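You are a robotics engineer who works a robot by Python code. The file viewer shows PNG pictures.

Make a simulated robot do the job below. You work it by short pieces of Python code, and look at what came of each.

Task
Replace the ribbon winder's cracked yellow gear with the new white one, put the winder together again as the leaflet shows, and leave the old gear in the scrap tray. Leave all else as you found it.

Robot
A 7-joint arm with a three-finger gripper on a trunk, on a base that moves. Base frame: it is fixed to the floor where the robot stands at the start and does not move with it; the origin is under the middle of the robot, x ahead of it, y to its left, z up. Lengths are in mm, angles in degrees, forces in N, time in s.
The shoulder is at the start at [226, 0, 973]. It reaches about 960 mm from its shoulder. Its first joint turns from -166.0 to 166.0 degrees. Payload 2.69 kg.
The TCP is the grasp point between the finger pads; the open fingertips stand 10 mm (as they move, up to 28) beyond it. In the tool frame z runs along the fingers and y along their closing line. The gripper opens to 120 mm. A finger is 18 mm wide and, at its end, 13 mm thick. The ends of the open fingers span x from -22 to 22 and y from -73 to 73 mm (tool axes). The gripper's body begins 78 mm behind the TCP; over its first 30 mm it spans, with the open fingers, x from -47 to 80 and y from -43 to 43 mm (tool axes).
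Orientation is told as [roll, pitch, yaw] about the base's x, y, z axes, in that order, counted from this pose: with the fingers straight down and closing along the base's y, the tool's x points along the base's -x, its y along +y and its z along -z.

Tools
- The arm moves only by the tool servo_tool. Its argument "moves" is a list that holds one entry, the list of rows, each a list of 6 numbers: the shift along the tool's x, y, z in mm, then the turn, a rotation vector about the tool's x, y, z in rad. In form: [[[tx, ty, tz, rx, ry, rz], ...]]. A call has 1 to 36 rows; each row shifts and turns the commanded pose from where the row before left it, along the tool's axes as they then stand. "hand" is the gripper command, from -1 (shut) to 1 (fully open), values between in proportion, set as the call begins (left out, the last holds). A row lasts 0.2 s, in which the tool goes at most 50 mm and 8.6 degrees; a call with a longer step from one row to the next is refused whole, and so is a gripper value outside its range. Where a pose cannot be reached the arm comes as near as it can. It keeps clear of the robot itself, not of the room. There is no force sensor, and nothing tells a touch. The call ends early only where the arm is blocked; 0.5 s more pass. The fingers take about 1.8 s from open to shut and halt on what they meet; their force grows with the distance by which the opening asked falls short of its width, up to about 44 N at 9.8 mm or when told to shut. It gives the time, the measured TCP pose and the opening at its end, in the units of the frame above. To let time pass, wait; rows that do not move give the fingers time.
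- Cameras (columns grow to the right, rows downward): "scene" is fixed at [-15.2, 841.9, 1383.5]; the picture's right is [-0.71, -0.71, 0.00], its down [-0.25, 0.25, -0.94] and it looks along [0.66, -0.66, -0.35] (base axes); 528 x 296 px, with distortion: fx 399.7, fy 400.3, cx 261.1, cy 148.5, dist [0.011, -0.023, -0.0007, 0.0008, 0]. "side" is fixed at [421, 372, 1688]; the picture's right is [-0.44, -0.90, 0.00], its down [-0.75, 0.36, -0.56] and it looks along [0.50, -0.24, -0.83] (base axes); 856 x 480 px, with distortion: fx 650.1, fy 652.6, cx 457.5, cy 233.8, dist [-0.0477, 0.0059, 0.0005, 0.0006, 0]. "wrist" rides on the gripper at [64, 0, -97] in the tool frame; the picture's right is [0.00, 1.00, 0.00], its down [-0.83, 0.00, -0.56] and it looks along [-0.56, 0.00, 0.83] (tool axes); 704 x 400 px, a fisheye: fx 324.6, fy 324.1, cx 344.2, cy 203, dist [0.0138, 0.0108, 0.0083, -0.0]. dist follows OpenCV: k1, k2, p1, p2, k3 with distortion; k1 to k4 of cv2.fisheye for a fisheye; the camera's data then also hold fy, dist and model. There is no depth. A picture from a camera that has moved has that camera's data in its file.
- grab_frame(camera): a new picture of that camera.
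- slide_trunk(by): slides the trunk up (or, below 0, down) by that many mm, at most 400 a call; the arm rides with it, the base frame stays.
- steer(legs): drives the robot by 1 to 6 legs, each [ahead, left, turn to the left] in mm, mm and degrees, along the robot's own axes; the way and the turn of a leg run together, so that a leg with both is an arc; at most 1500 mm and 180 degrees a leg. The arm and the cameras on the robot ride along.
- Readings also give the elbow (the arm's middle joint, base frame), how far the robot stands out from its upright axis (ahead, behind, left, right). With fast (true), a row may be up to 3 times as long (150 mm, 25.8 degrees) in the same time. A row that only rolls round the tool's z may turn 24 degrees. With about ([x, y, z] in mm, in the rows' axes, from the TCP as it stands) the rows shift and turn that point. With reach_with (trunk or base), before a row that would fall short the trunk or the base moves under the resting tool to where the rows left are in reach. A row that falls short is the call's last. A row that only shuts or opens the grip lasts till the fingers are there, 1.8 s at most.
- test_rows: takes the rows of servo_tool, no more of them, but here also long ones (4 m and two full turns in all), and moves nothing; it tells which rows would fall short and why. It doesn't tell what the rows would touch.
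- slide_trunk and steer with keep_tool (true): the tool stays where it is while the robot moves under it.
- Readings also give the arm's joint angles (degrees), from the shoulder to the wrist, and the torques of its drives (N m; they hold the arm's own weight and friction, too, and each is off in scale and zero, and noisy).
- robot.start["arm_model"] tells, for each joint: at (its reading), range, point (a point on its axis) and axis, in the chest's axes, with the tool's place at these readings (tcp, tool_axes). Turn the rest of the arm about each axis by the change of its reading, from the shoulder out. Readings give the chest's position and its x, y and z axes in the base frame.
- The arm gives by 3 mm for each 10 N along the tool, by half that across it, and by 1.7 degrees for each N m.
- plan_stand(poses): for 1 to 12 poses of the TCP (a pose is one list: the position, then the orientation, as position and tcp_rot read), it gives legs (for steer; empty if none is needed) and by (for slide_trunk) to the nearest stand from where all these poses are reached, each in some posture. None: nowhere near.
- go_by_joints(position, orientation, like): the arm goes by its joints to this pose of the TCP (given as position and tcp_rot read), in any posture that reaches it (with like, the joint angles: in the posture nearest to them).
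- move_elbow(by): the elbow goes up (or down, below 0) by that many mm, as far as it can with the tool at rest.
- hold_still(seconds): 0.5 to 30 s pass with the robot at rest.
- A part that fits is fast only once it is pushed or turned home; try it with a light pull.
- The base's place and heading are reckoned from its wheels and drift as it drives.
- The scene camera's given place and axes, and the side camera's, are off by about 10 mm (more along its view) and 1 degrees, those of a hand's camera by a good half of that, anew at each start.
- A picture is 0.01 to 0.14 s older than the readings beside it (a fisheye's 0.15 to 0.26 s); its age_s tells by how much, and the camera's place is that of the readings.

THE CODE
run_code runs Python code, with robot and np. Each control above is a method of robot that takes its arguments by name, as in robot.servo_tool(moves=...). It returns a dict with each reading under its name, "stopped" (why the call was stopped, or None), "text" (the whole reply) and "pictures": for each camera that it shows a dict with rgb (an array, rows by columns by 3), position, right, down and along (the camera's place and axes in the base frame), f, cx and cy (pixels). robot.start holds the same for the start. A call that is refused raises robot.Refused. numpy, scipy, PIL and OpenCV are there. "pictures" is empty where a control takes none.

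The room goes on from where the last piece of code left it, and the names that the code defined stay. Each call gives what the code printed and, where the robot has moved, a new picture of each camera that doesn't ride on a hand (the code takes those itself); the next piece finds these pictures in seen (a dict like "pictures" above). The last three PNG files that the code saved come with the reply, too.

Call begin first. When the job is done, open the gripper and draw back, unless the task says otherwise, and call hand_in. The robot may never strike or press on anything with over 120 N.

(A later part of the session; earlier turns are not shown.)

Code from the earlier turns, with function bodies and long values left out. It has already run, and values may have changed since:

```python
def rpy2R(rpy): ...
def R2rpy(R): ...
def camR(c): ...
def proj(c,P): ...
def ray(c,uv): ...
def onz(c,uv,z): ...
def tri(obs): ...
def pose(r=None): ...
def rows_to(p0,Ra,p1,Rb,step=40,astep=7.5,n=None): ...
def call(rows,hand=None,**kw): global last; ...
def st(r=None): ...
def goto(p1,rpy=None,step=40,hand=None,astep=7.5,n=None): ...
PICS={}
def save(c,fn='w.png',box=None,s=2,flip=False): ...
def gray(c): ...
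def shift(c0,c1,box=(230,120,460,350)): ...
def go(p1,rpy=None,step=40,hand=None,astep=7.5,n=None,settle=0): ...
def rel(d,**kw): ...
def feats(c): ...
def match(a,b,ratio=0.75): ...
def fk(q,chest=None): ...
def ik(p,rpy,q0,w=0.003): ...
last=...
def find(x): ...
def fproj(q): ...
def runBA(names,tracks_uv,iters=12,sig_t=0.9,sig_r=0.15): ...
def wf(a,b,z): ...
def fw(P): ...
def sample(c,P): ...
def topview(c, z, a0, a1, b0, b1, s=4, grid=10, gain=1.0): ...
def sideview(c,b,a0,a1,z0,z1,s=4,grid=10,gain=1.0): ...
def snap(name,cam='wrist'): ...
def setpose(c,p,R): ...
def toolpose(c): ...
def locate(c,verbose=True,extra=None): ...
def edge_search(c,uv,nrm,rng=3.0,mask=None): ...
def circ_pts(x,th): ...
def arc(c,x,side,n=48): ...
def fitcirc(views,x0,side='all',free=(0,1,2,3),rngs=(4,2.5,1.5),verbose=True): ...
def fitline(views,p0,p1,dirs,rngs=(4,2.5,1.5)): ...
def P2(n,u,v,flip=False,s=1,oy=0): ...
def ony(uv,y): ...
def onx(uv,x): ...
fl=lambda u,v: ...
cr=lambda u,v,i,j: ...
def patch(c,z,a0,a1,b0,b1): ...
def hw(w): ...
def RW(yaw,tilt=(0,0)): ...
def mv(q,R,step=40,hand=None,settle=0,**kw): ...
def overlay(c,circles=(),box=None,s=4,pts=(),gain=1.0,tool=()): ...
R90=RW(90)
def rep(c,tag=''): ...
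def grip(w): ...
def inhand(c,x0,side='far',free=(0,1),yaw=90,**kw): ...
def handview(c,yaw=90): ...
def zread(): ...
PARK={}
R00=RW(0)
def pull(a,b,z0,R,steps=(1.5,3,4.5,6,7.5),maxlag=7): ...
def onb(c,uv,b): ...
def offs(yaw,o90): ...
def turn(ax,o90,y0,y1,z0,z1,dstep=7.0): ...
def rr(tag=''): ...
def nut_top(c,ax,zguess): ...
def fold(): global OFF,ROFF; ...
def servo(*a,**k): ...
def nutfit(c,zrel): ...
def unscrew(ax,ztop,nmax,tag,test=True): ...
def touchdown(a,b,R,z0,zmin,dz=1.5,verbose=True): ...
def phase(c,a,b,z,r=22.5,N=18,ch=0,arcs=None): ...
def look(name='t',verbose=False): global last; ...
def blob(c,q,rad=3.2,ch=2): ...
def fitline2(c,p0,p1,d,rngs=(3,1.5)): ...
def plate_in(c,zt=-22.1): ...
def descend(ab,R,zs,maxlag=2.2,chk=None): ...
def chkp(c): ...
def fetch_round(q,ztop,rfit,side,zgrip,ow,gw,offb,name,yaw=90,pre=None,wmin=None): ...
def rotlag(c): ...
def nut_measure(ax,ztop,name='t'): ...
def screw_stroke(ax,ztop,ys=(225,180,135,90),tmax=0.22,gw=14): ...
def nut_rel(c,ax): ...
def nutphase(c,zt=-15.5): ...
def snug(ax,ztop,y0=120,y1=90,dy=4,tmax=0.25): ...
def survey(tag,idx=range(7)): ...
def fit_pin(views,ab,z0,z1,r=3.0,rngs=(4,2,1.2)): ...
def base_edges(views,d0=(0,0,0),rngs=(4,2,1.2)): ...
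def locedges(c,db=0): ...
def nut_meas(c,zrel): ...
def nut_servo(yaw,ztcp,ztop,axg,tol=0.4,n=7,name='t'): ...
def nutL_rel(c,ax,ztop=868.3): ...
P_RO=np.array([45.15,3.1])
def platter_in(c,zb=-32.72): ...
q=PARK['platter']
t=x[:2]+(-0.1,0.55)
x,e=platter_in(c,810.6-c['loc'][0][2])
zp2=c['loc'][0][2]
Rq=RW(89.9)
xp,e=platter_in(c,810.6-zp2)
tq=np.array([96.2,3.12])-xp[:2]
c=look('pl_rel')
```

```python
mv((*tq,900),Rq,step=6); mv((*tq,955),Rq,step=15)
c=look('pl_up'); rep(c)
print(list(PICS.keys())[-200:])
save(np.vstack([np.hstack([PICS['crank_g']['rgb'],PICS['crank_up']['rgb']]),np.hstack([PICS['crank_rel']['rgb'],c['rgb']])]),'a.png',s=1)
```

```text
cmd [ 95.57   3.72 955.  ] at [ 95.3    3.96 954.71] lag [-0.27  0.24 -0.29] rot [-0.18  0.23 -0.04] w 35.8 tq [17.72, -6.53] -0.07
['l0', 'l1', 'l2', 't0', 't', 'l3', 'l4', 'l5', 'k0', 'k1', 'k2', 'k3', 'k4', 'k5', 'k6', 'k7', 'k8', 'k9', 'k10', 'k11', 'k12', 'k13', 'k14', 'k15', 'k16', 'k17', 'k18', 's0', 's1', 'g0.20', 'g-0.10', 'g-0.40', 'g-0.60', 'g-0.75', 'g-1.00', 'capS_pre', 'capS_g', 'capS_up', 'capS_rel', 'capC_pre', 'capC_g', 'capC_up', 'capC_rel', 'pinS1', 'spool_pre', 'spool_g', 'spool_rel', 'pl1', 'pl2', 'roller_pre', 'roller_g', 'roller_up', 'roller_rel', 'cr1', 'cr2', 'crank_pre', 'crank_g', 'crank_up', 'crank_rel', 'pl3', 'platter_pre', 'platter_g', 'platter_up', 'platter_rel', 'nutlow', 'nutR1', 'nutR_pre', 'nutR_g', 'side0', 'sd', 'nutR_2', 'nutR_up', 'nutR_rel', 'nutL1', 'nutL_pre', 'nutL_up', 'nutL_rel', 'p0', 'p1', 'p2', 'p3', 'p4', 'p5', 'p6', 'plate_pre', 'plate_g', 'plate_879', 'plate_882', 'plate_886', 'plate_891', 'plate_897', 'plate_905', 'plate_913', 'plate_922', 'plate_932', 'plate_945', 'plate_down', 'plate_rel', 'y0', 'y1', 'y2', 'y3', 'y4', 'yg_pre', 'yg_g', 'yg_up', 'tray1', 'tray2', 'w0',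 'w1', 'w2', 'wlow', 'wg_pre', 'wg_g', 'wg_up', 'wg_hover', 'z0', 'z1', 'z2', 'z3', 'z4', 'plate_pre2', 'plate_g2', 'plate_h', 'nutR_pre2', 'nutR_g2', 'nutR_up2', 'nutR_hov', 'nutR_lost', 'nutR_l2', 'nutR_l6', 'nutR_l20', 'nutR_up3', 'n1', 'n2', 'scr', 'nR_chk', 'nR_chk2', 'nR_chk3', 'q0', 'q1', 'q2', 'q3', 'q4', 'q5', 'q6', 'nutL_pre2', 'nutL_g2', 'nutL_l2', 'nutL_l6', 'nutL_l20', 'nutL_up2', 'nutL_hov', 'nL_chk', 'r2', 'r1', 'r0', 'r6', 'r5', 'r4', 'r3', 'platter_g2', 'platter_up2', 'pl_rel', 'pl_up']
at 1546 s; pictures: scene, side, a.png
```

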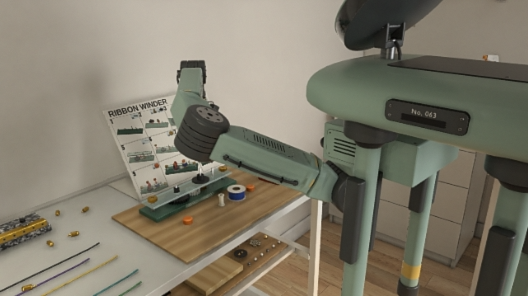

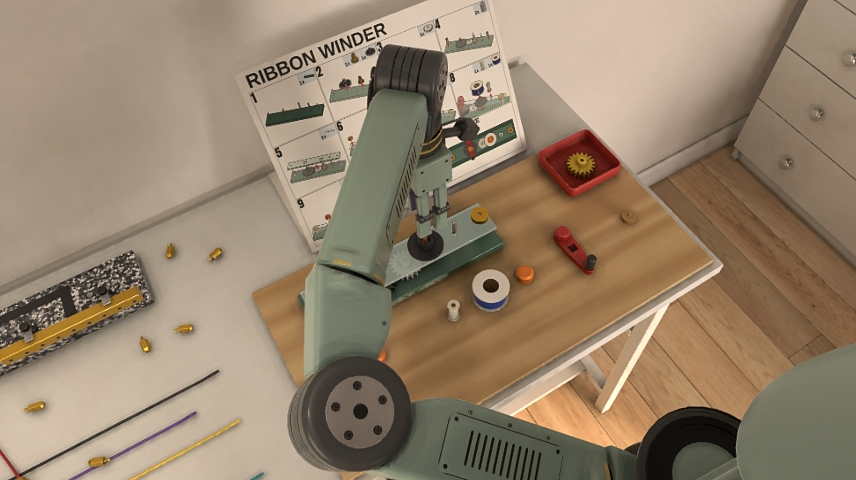

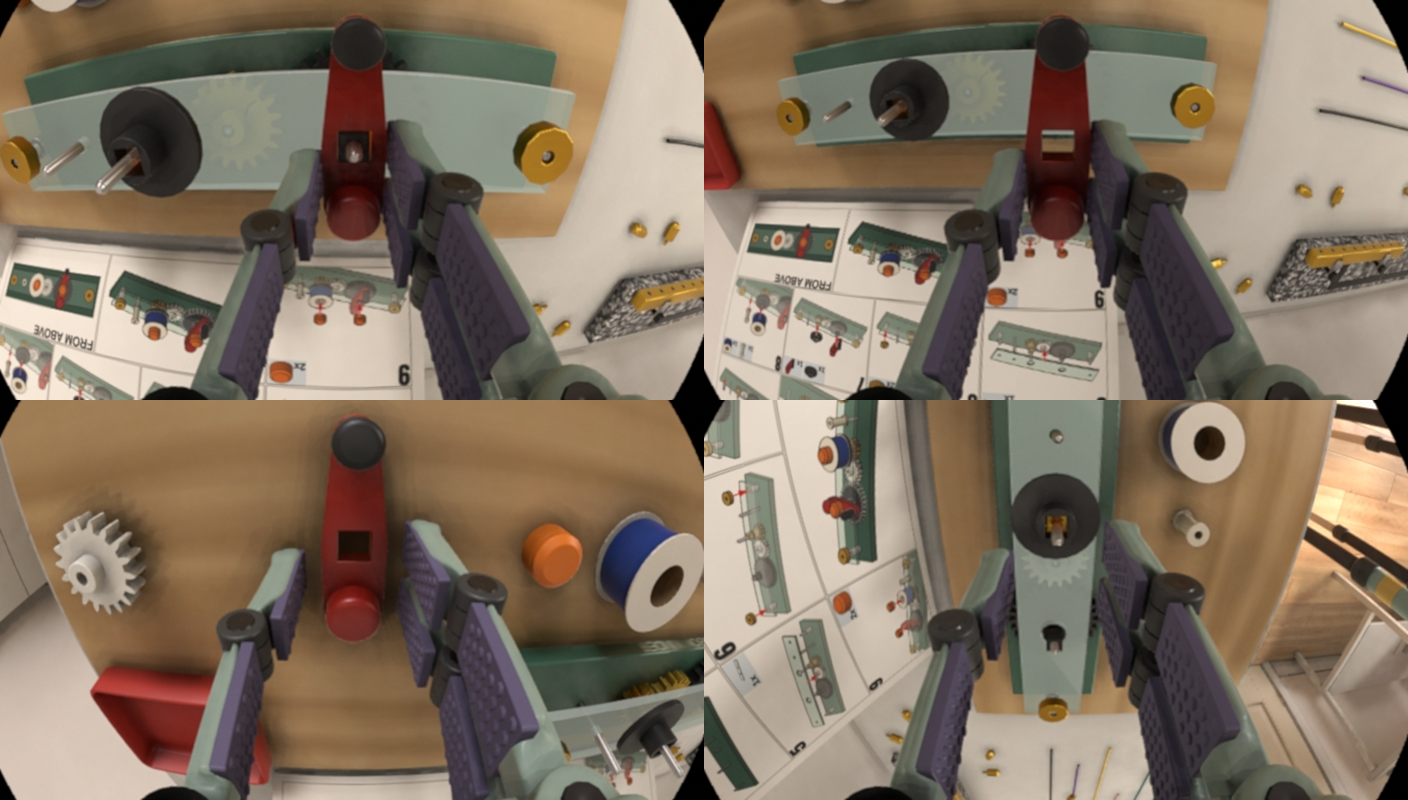

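```python
mv((191.4,16.15,950),R00,hand=hw(40))
mv((191.4,16.15,915),R00,step=15)
c=servo((191.4,16.15,912),R00,tol=0.6,name='sq1'); rep(c)
im1=topview(c,868,171.5,211.5,-17,23,s=16,grid=5,gain=2.5)
im2=topview(PICS['crank_g'],868,171.5,211.5,-20,20,s=16,grid=5,gain=2.5)
save(np.hstack([im1,im2]),'a.png',s=1)
save(c['rgb'],'b.png',s=2)
```

```text
servo it 0 at [191.71  16.49 911.51] rot err [0.02 0.27 0.06] OFF [0. 0. 0.] [0. 0. 0.]
 cmd [191.4   16.15 912.  ] at [191.71  16.49 911.51] lag [ 0.31  0.34 -0.49] rot [-0.02 -0.27 -0.06] w 39.9 tq [20.36, -6.84] -0.07
at 1551 s; pictures: scene, side, a.png, b.png
```

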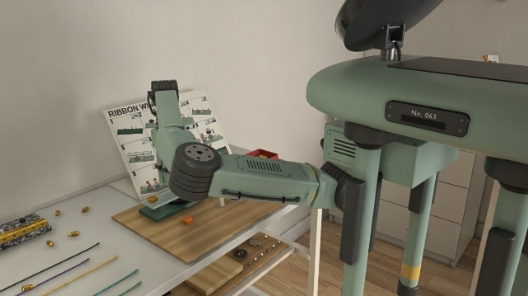

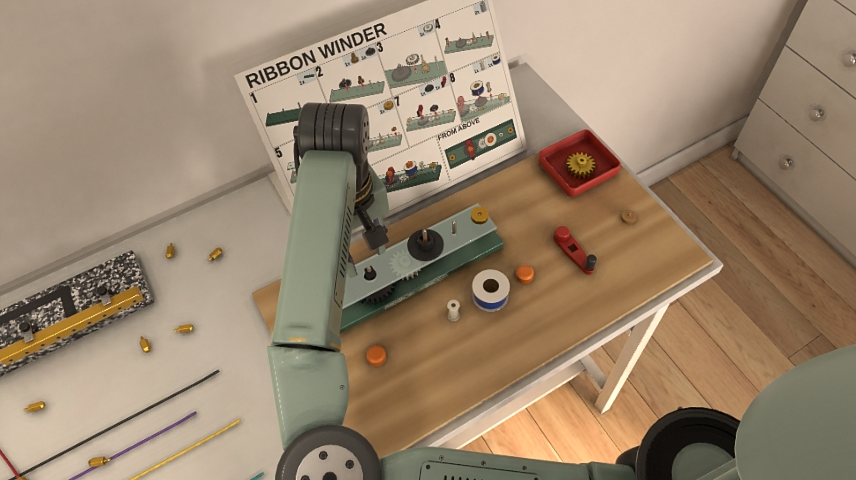

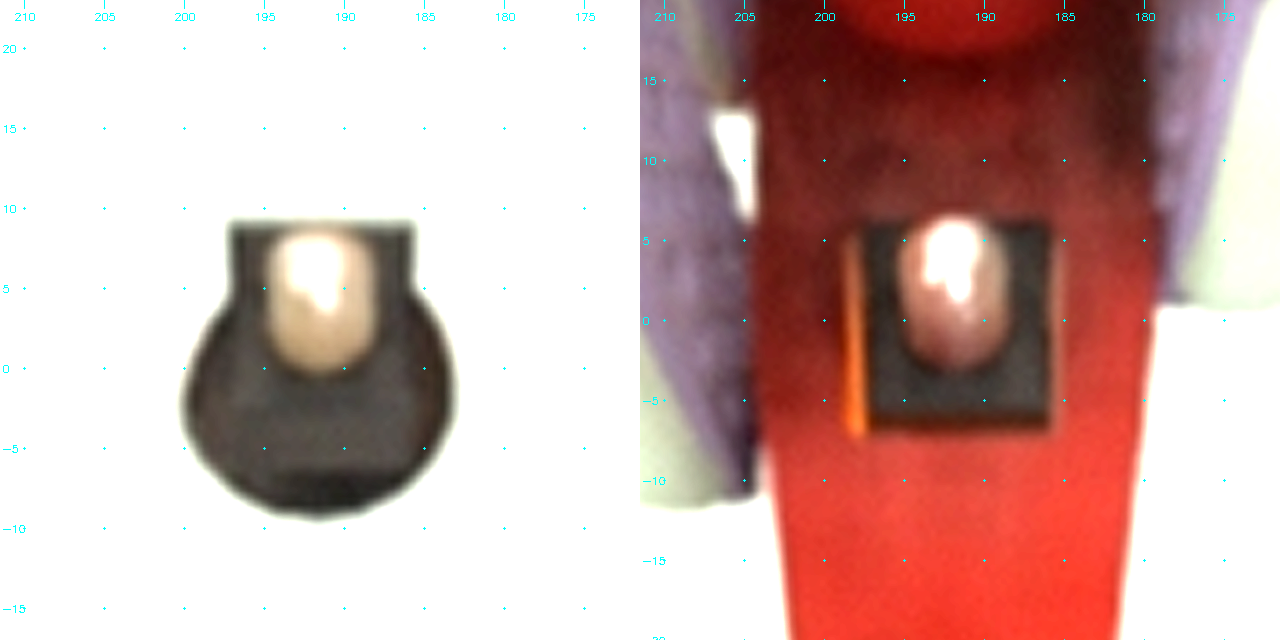

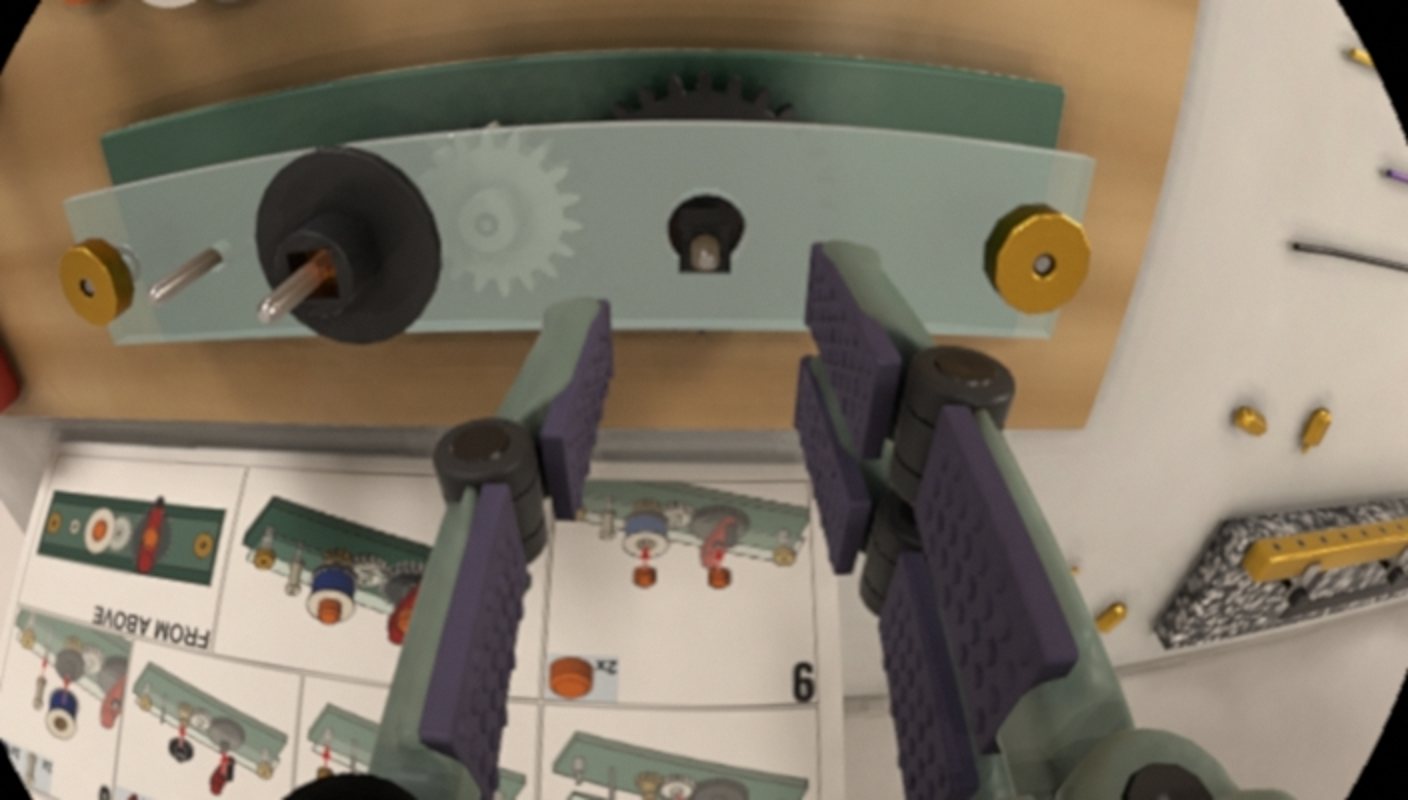

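```python
mv((191.4,16.15,955),R00,step=20)
mv((-110.0,-88.05,955),R00,hand=hw(40))
mv((-110.0,-88.05,875),R00,step=25)
c=servo((-110.0,-88.05,872),R00,tol=0.8,ztol=1,name='cr_h'); rep(c)
print(fw(PICS['crank_rel']['loc'][0]) if 'loc' in PICS['crank_rel'] else None)
cr=PICS['crank_rel']
im1=topview(c,822.8,-135,-85,-160,-60,s=8,grid=10,gain=2)
im2=topview(cr,822.8,-135,-85,-160,-60,s=8,grid=10,gain=2)
save(np.hstack([im1,im2]),'a.png',s=1)
save(c['rgb'],'b.png',s=2)
```

```text
servo it 0 at [-109.39  -87.69  872.57] rot err [ 0.16 -0.02  0.1 ] OFF [0. 0. 0.] [0. 0. 0.]
 cmd [-110.    -88.05  872.  ] at [-109.39  -87.69  872.57] lag [0.61 0.36 0.57] rot [-0.16  0.02 -0.1 ] w 39.9 tq [16.24, -6.67] -0.09
[-110.01  -88.05  839.44]
at 1556 s; pictures: scene, side, a.png, b.png
```

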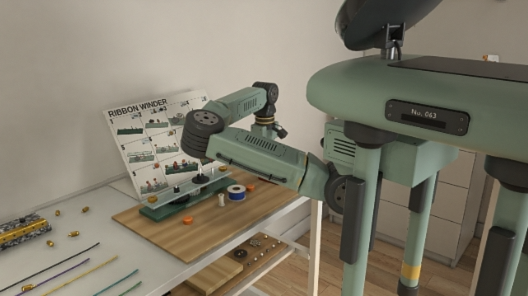

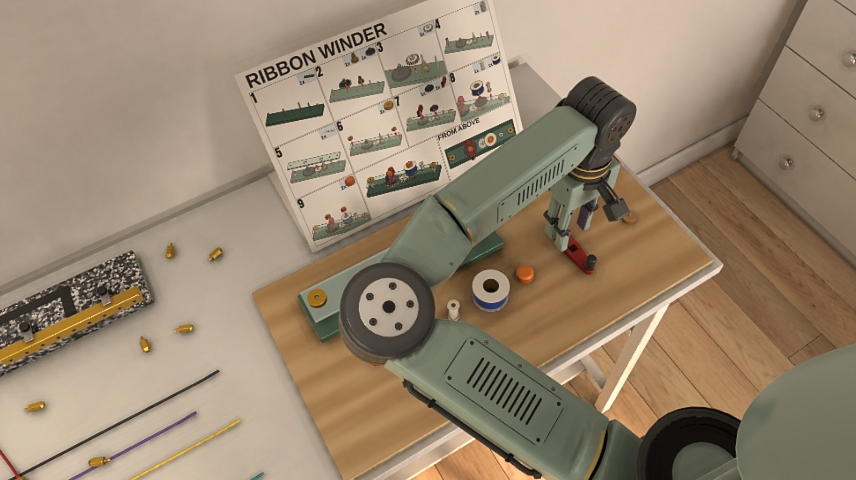

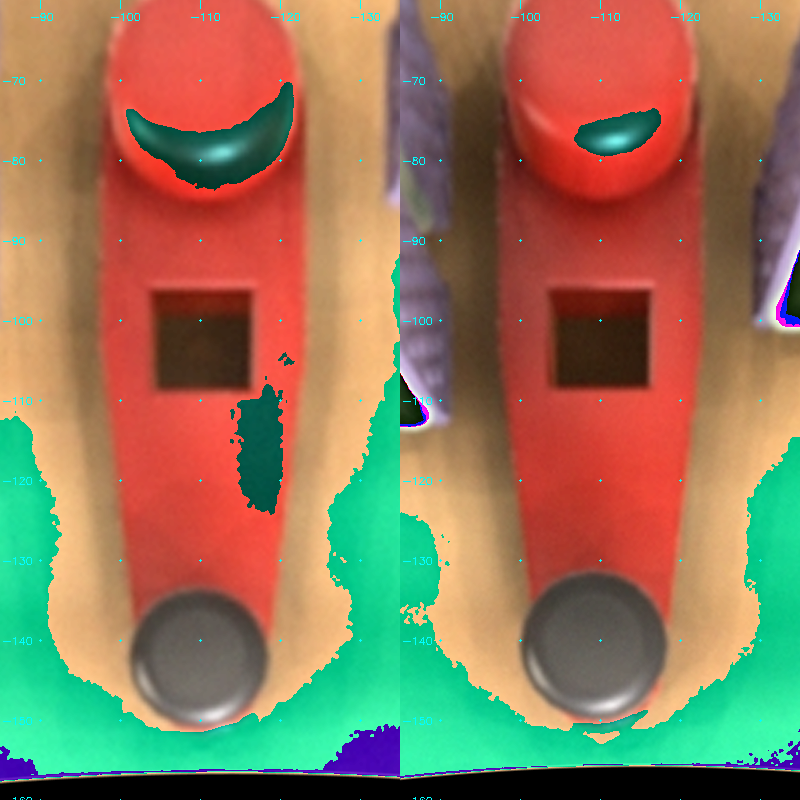

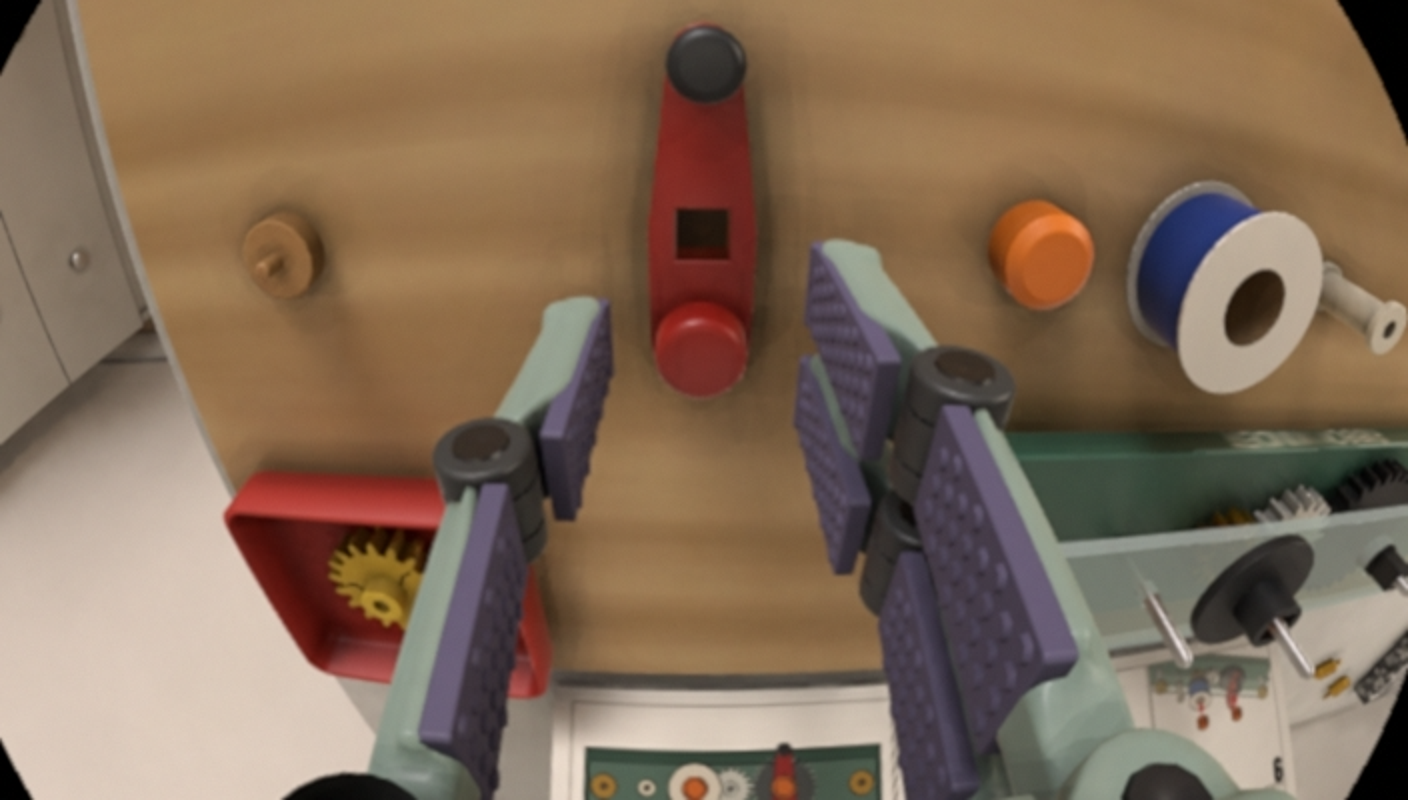

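```python
tc=(-109.9,-88.9)
mv((*tc,846),R00,step=8); c=servo((*tc,843),R00,tol=0.5,verbose=True)
c=servo((*tc,840.4),R00,tol=0.45,name='crank_pre2')
grip(26); w0=grip(17); c=look('crank_g2'); rep(c)
def crank_hole(c,z,x0,yaw=0,hand=True):
    d=handview(c,yaw) if hand else c
    a,b=x0; h=6.4
    out={}
    out['a+']=a+h+fitline2(d,(a+h,b-4.5,z),(a+h,b+4.5,z),(1,0,0))
    out['a-']=a-h+fitline2(d,(a-h,b-4.5,z),(a-h,b+4.5,z),(1,0,0))
    out['b+']=b+h+fitline2(d,(a-4.5,b+h,z),(a+4.5,b+h,z),(0,1,0))
    out['b-']=b-h+fitline2(d,(a-4.5,b-h,z),(a+4.5,b-h,z),(0,1,0))
    ca=(out['a+'].mean()+out['a-'].mean())/2; cb=(out['b+'].mean()+out['b-'].mean())/2
    print('hole',round(ca,2),round(cb,2),'size',round(out['a+'].mean()-out['a-'].mean(),2),round(out['b+'].mean()-out['b-'].mean(),2),{k:v.round(2) for k,v in out.items()})
    return np.array([ca,cb])
for k in ['crank_g','crank_up','crank_g2']:
    print(k,end=' '); crank_hole(PICS[k],-17.7,(-0.2,-13.3))
    print('  knob',end=' '); inhand(PICS[k],(0,-53,-2,8),'all',free=(0,1,3),yaw=0,rngs=(4,2,1.2))
ims=[topview(handview(PICS[k],0),-17.7,-20,20,-70,25,s=8,grid=10,gain=1.0) for k in ['crank_g','crank_up','crank_g2']]
save(np.hstack(ims),'a.png',s=1)
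```

```text
servo it 4 at [-110.03  -88.95  842.83] rot err [ 0.05 -0.07  0.04] OFF [-0.6   0.37 -0.22] [ 0.13 -0.07  0.1 ]
servo it 5 at [-110.05  -89.01  840.84] rot err [-0.17  0.3   0.02] OFF [-0.11 -0.67  0.14] [ 0.16 -0.09  0.09]
 cmd [-109.9  -88.9  840.4] at [-110.18  -89.    840.65] lag [-0.28 -0.1   0.25] rot [ 0.24 -0.28 -0.01] w 26.0 tq [16.38, -6.67] -0.08
crank_g hole -0.13 -13.43 size 11.75 13.36 {'a+': array([5.64, 5.85]), 'a-': array([-6.06, -5.95]), 'b+': array([-6.72, -6.79]), 'b-': array([-20.04, -20.19])}
  knob [  0.52 -53.67  -2.     8.14] n 37 med 0.22
crank_up hole -0.06 -13.02 size 12.23 11.1 {'a+': array([6.3 , 5.81]), 'a-': array([-6.33, -6.02]), 'b+': array([-7.64, -7.31]), 'b-': array([-18.56, -18.58])}
  knob [  0.47 -53.7   -2.     8.08] n 39 med 0.17
crank_g2 hole -0.18 -13.3 size 11.69 12.61 {'a+': array([5.57, 5.76]), 'a-': array([-6.03, -6.01]), 'b+': array([-6.98, -7.01]), 'b-': array([-19.56, -19.66])}
  knob [  0.59 -53.49  -2.     7.94] n 47 med 0.13
at 1576 s; pictures: scene, side, a.png
```

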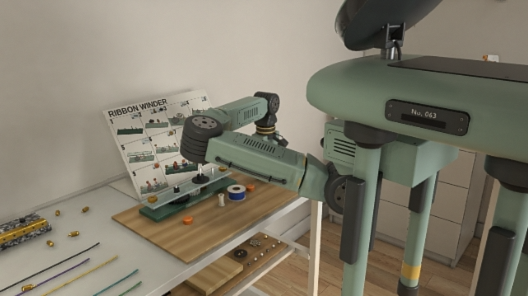

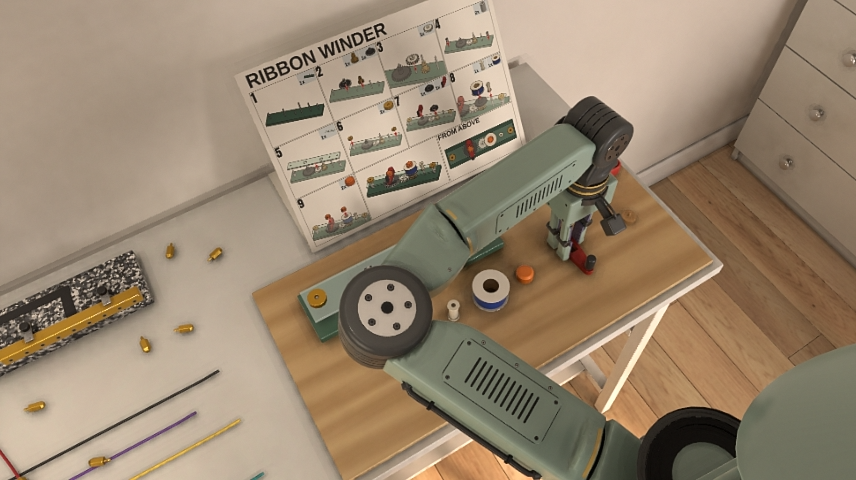

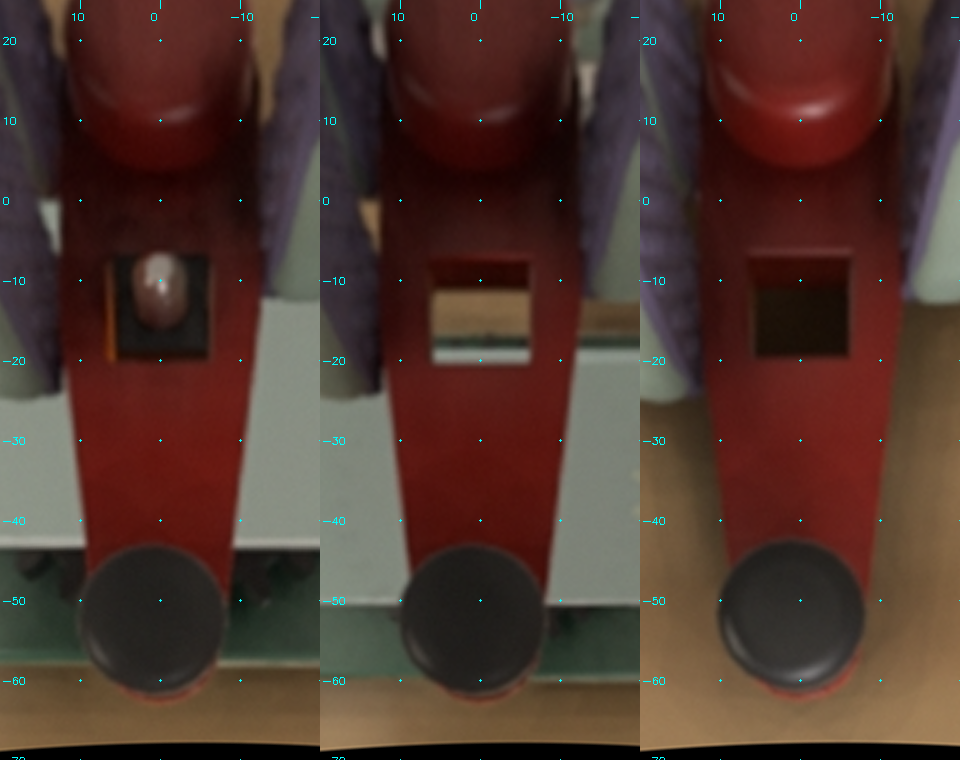

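```python
for dz,stp in ((2,1),(6,2),(20,5)):
    mv((*tc,840.4+dz),R00,step=stp); c=look(); print(dz,last['width'],end=' '); inhand(c,(0.5,-53.5,-2,8),'all',free=(0,1,3),yaw=0,rngs=(2,1.2))
assert last['width']>24.5
mv((*tc,955),R00,step=12)
mv((191.5,16.5,955),R00,step=25)
mv((191.5,16.5,920),R00,step=10)
c=servo((191.55,16.5,914),R00,tol=0.35,name='crank_hov'); rep(c)
inhand(c,(0.5,-53.5,-2,8),'all',free=(0,1,3),yaw=0,rngs=(2,1.2))
crank_hole(c,-17.7,(-0.2,-13.3))
ims=[topview(handview(PICS[k],0),-17.7,-20,20,-30,10,s=12,grid=5,gain=1.0) for k in ['crank_g','crank_g2','crank_hov']]
save(np.hstack(ims),'a.png',s=1); save(c['rgb'],'b.png',s=2)
```

```text
2 26.0 [  0.59 -53.49  -2.     7.94] n 46 med 0.13
6 26.0 [  0.59 -53.5   -2.     7.94] n 47 med 0.12
20 26.0 [  0.59 -53.5   -2.     7.95] n 48 med 0.12
servo it 6 at [191.28  16.48 913.98] rot err [0.12 0.03 0.03] OFF [ 1.6  -0.37 -0.58] [-0.    0.22  0.09]
 cmd [191.55  16.5  914.  ] at [191.28  16.48 913.98] lag [-0.27 -0.02 -0.02] rot [-0.12 -0.03 -0.03] w 26.0 tq [20.46, -7.27] -0.13
[  0.48 -53.13  -2.     8.11] n 41 med 0.2
hole -0.13 -12.77 size 12.11 11.77 {'a+': array([6.03, 5.81]), 'a-': array([-6.28, -6.1 ]), 'b+': array([-6.92, -6.85]), 'b-': array([-18.67, -18.65])}
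at 1597 s; pictures: scene, side, a.png, b.png
```

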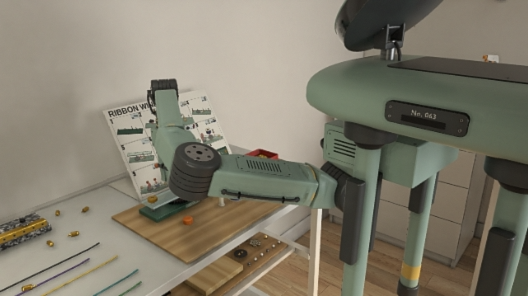

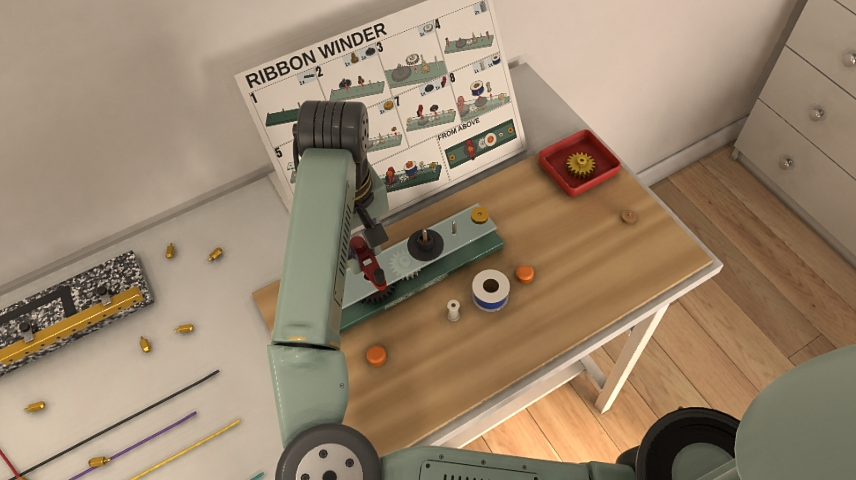

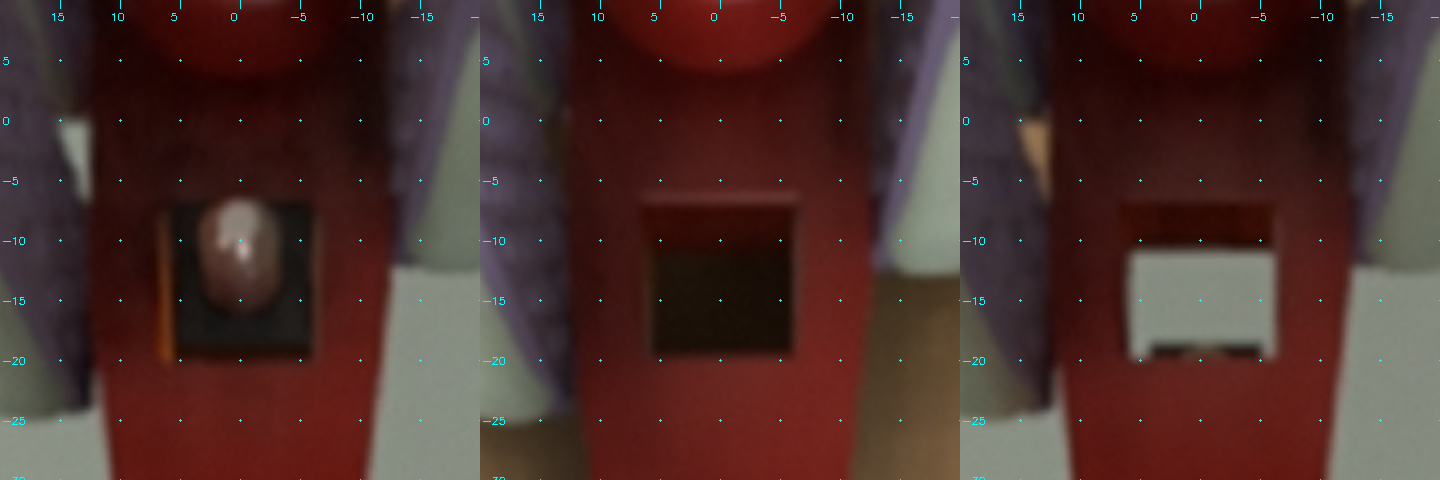

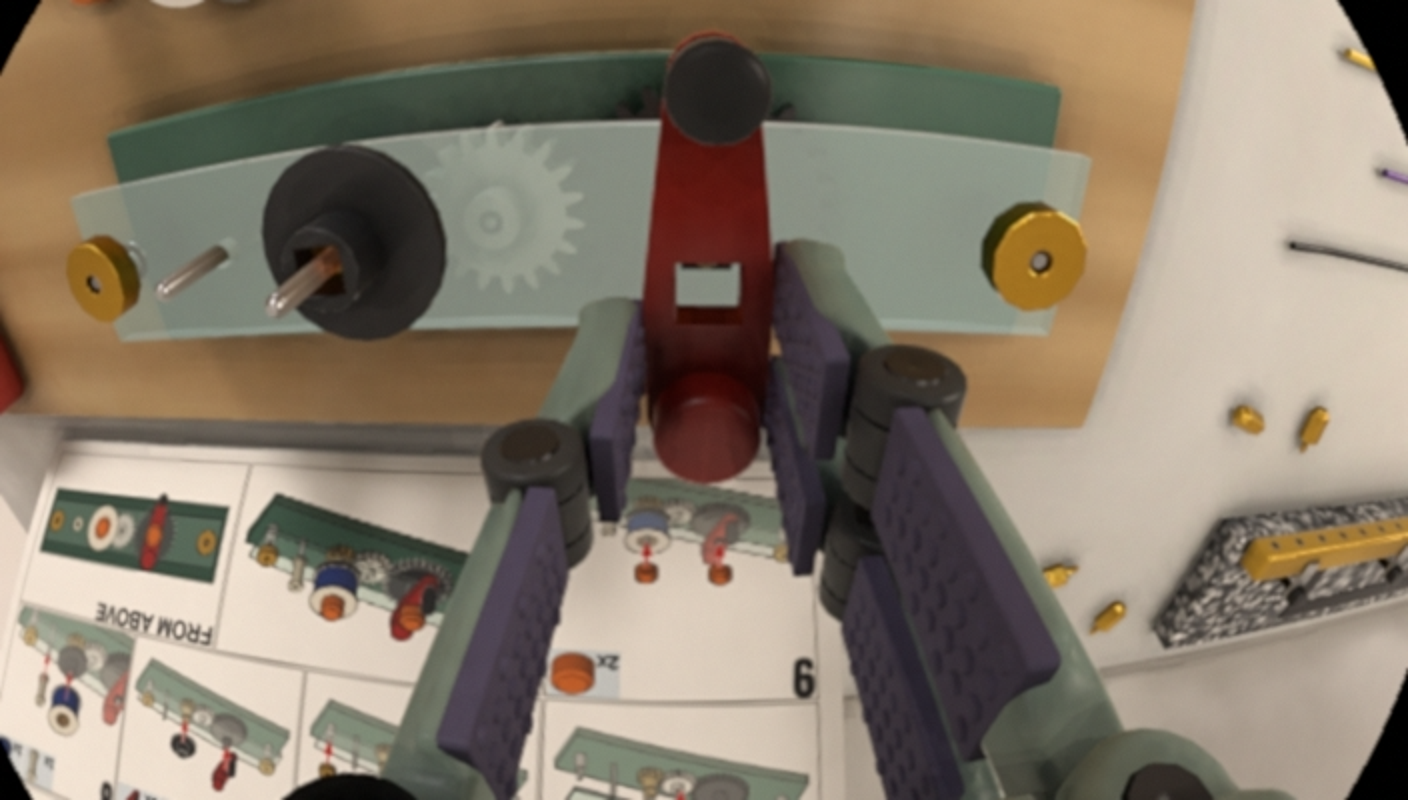

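```python
tk=(191.58,16.45)
mv((*tk,903),R00,step=4); c=servo((*tk,900.5),R00,tol=0.25,name='crank_h2'); rep(c)
im0=topview(c,868,171.5,211.5,-17,23,s=14,grid=5,gain=2.0)
ok,c=descend(tk,R00,[898.5,897,895.5,894,892,890,888,886.5,885.3],maxlag=1.6)
inhand(c,(0.5,-53.5,-2,8),'all',free=(0,1,3),yaw=0,rngs=(2,1.2))
im1=topview(c,868,171.5,211.5,-17,23,s=14,grid=5,gain=2.0)
save(np.hstack([im0,im1]),'a.png',s=1); save(c['rgb'],'b.png',s=2)
```

```text
servo it 0 at [191.45  16.54 900.15] rot err [ 0.12 -0.    0.05] OFF [0. 0. 0.] [0. 0. 0.]
 cmd [191.58  16.45 900.5 ] at [191.45  16.54 900.15] lag [-0.13  0.09 -0.35] rot [-0.12  0.   -0.05] w 26.0 tq [20.69, -7.38] -0.1
 cmd [191.58  16.45 898.5 ] at [191.38  16.55 898.46] lag [-0.2   0.1  -0.04] rot [-0.13  0.03 -0.05] w 26.0 tq [20.09, -7.36] -0.11
 cmd [191.58  16.45 897.  ] at [191.39  16.55 896.5 ] lag [-0.19  0.1  -0.5 ] rot [-0.13 -0.03 -0.05] w 26.0 tq [20.23, -7.45] -0.15
 cmd [191.58  16.45 895.5 ] at [191.34  16.56 895.5 ] lag [-0.24  0.11  0.  ] rot [-0.12  0.04 -0.04] w 26.0 tq [20.2, -7.56] -0.16
 cmd [191.58  16.45 894.  ] at [191.31  16.6  894.22] lag [-0.27  0.15  0.22] rot [-0.13  0.02 -0.05] w 26.0 tq [20.41, -7.52] -0.16
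 cmd [191.58  16.45 892.  ] at [191.31  16.62 892.13] lag [-0.27  0.17  0.13] rot [-0.12  0.04 -0.05] w 26.0 tq [20.41, -7.39] -0.14
 cmd [191.58  16.45 890.  ] at [191.29  16.63 889.81] lag [-0.29  0.18 -0.19] rot [-0.15  0.04 -0.06] w 26.0 tq [20.14, -7.46] -0.14
 cmd [191.58  16.45 888.  ] at [191.35  16.65 887.79] lag [-0.23  0.2  -0.21] rot [-0.14  0.08 -0.08] w 26.0 tq [20.49, -7.17] -0.11
 cmd [191.58  16.45 886.5 ] at [191.25  16.62 886.57] lag [-0.33  0.17  0.07] rot [-0.12  0.05 -0.07] w 26.0 tq [19.98, -7.23] -0.08
 cmd [191.58  16.45 885.3 ] at [191.28  16.55 885.6 ] lag [-0.3  0.1  0.3] rot [-0.14  0.06 -0.06] w 26.0 tq [19.91, -6.74] -0.14
[  0.71 -53.11  -2.     8.18] n 44 med 0.24
at 1608 s; pictures: scene, side, a.png, b.png
```

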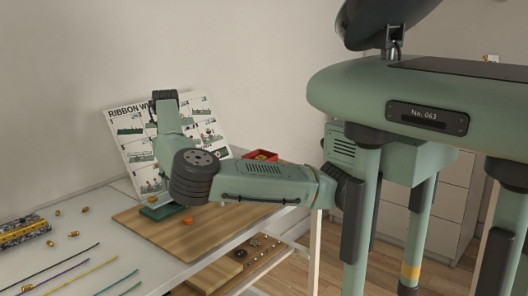

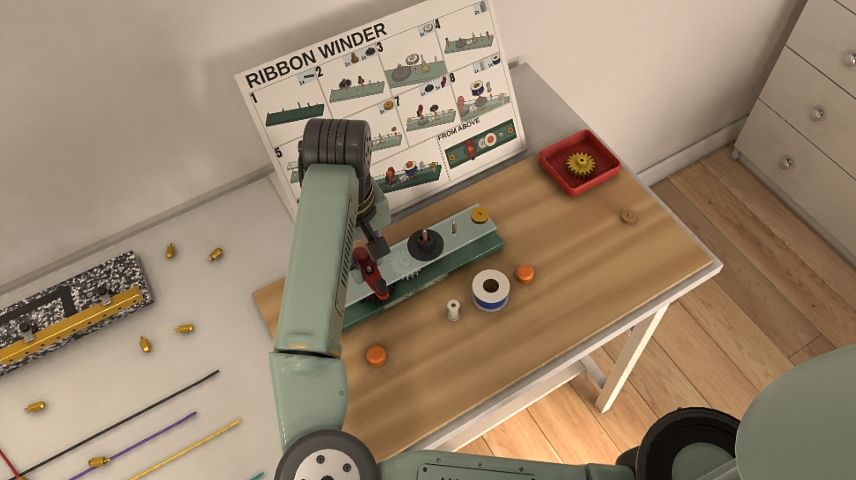

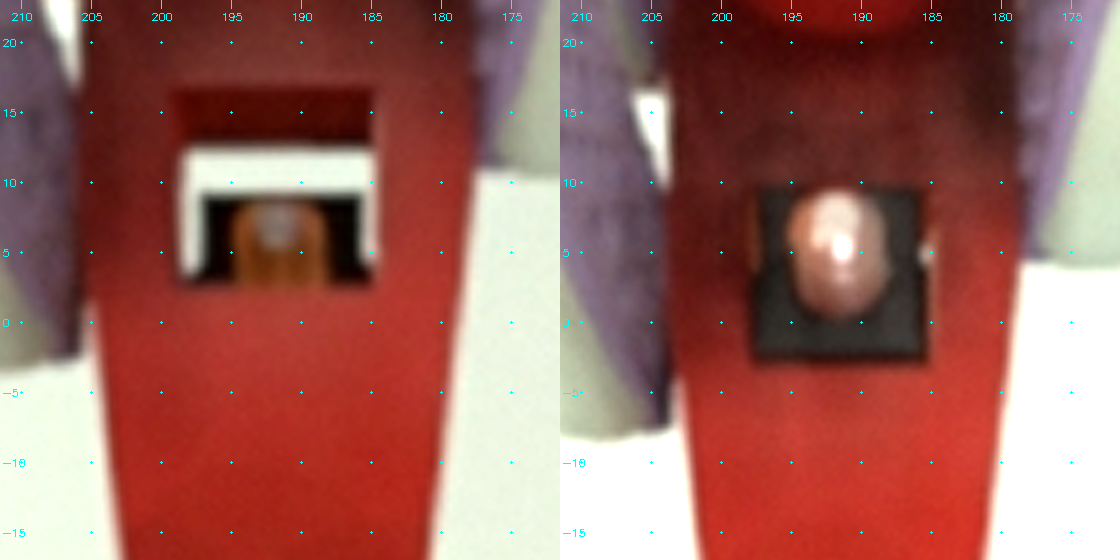

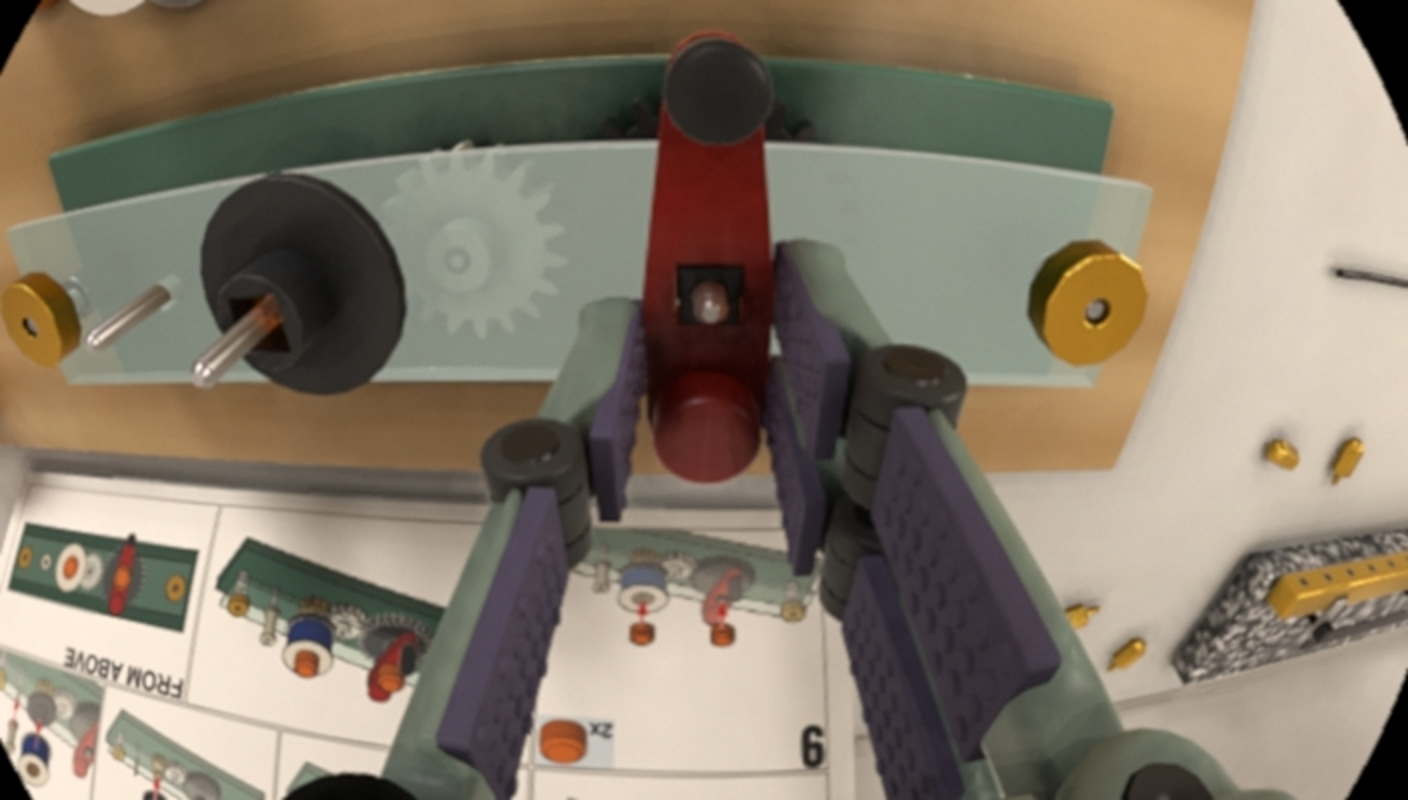

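```python
ok,c=descend(tk,R00,[884.3],maxlag=3)
mv((*tk,885.6),R00,step=2); grip(27.5); grip(40)
c=look('crank_on'); rep(c)
mv((*tk,900),R00,step=6); mv((*tk,955),R00,step=15)
c2=look('crank_on2')
save(np.vstack([np.hstack([c['rgb'],PICS['crank_pre']['rgb']]),np.hstack([c2['rgb'],PICS['roller_g']['rgb']])]),'a.png',s=1)
for k in ['crank_on','crank_pre']:
    print(k,fw(PICS[k]['loc'][0])); fitcirc([PICS[k]],(192,-40+(3.3 if k=='crank_on' else 0),884,8),'all',free=(0,1,3),rngs=(4,2,1.2))
```

```text
cmd [191.58  16.45 884.3 ] at [191.23  16.5  885.59] lag [-0.35  0.05  1.29] rot [-0.09  0.02 -0.06] w 26.0 tq [19.34, -6.44] -0.1
 cmd [191.58  16.45 885.6 ] at [191.14  16.45 885.41] lag [-0.44  0.   -0.19] rot [-0.12  0.02  0.41] w 40.2 tq [20.14, -7.35] -0.11
crank_on [191.14  16.45 885.41]
[191.49 -37.03 884.     8.08] n 39 med 0.23
crank_pre [191.73  12.85 886.82]
[192.22 -40.8  884.     8.05] n 42 med 0.27
at 1615 s; pictures: scene, side, a.png
```

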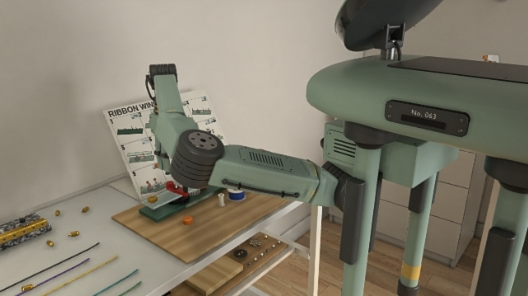

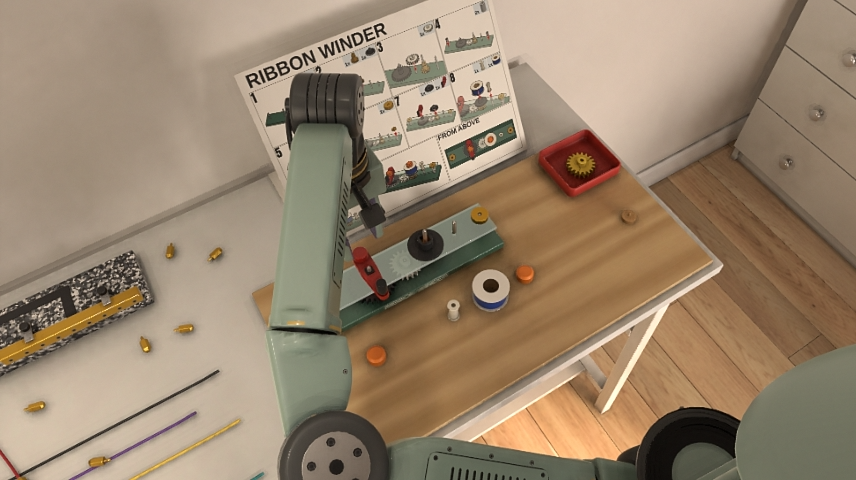

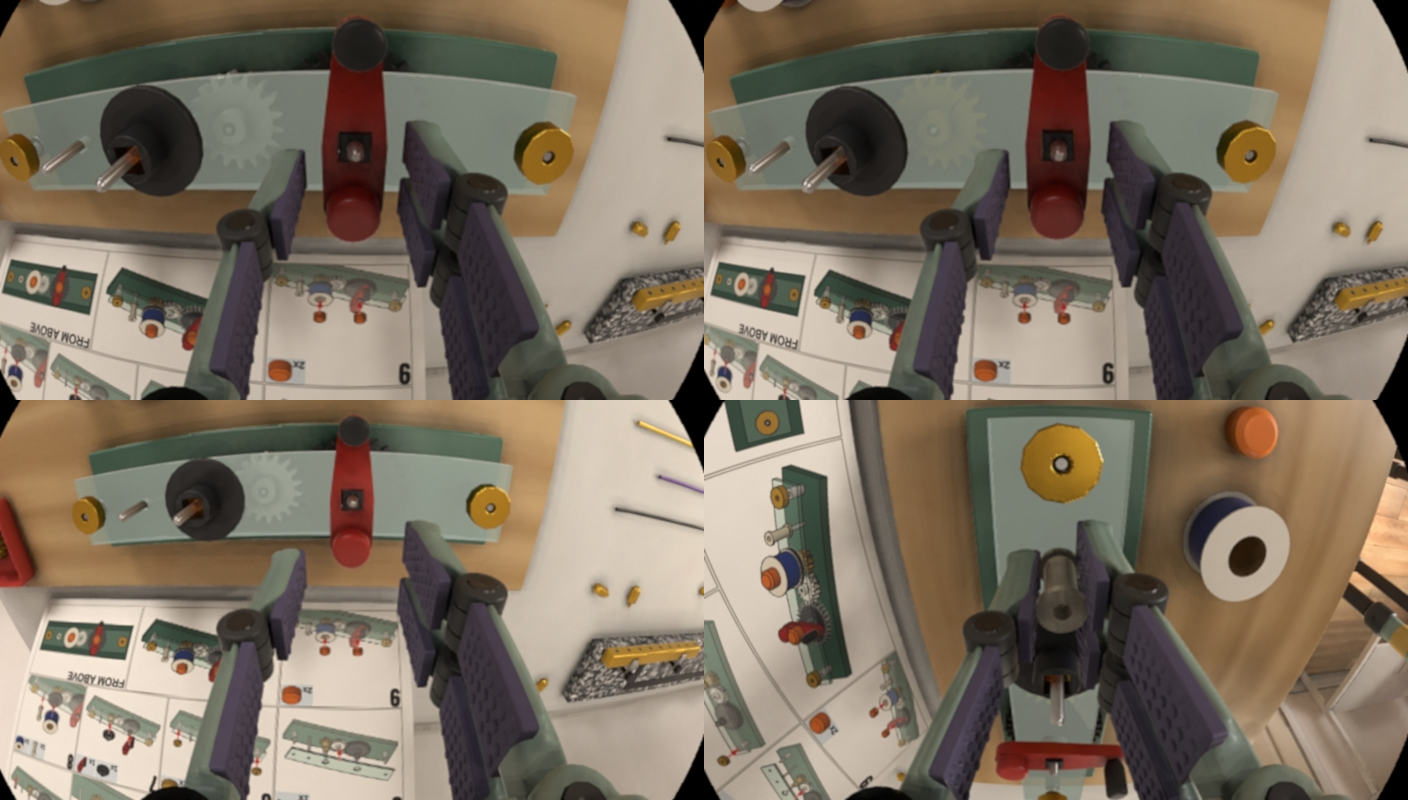

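```python
v=[PICS['sq1'],PICS['crank_hov'],PICS['crank_on2']]
mv((100,16,955),R00); v.append(look('pn0'))
mv((70,16,935),R00,step=20); v.append(look('pn1'))
mv((70,4,945),R90,hand=hw(32)); v.append(look('pn2'))
mv((45.15,4.2,925),R90,step=15); c=servo((45.15,4.2,922),R90,tol=0.6,name='pn3'); v.append(c)
print(P_RO,fit_pin(v,(45.15,3.1),858,878))
print(fit_pin(v,(96.2,3.15),880,892))
for k in ['roller_pre','roller_g','roller_up','roller_rel']:
    print(k,fw(PICS[k]['loc'][0]),PICS[k]['w'],end=' '); inhand(PICS[k],(0,-1.15,6.6,3.1),'all',free=(0,1),rngs=(2.5,1.2))
save(np.hstack([overlay(PICS[k],[],(270,100,430,300),4,gain=1.5) for k in ['roller_g','roller_rel']]),'a.png',s=1)
save(c['rgb'],'b.png',s=2)
```

```text
servo it 2 at [ 44.89   3.87 921.5 ] rot err [-0.05 -0.12 -0.34] OFF [-0.73  0.15  0.06] [-0.02 -0.06 -0.19]
[45.15  3.1 ] (array([45.35,  3.16,  2.92]), 112, 0.11)
(array([96.38,  3.19,  3.14]), 190, 0.11)
roller_pre [ 45.09   0.83 882.44] 31.4 [ 0.07 -0.69  6.6   3.1 ] n 48 med 0.32
roller_g [ 45.01   0.77 882.39] 15.0 [ 0.18 -1.23  6.6   3.1 ] n 48 med 0.21
roller_up [ 45.52   0.72 950.69] 15.0 [ 0.02 -1.16  6.6   3.1 ] n 48 med 0.32
roller_rel [ 109.58 -100.24  838.83] 30.3 [ 0.02 -1.17  6.6   3.1 ] n 48 med 0.34
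at 1627 s; pictures: scene, side, a.png, b.png
```

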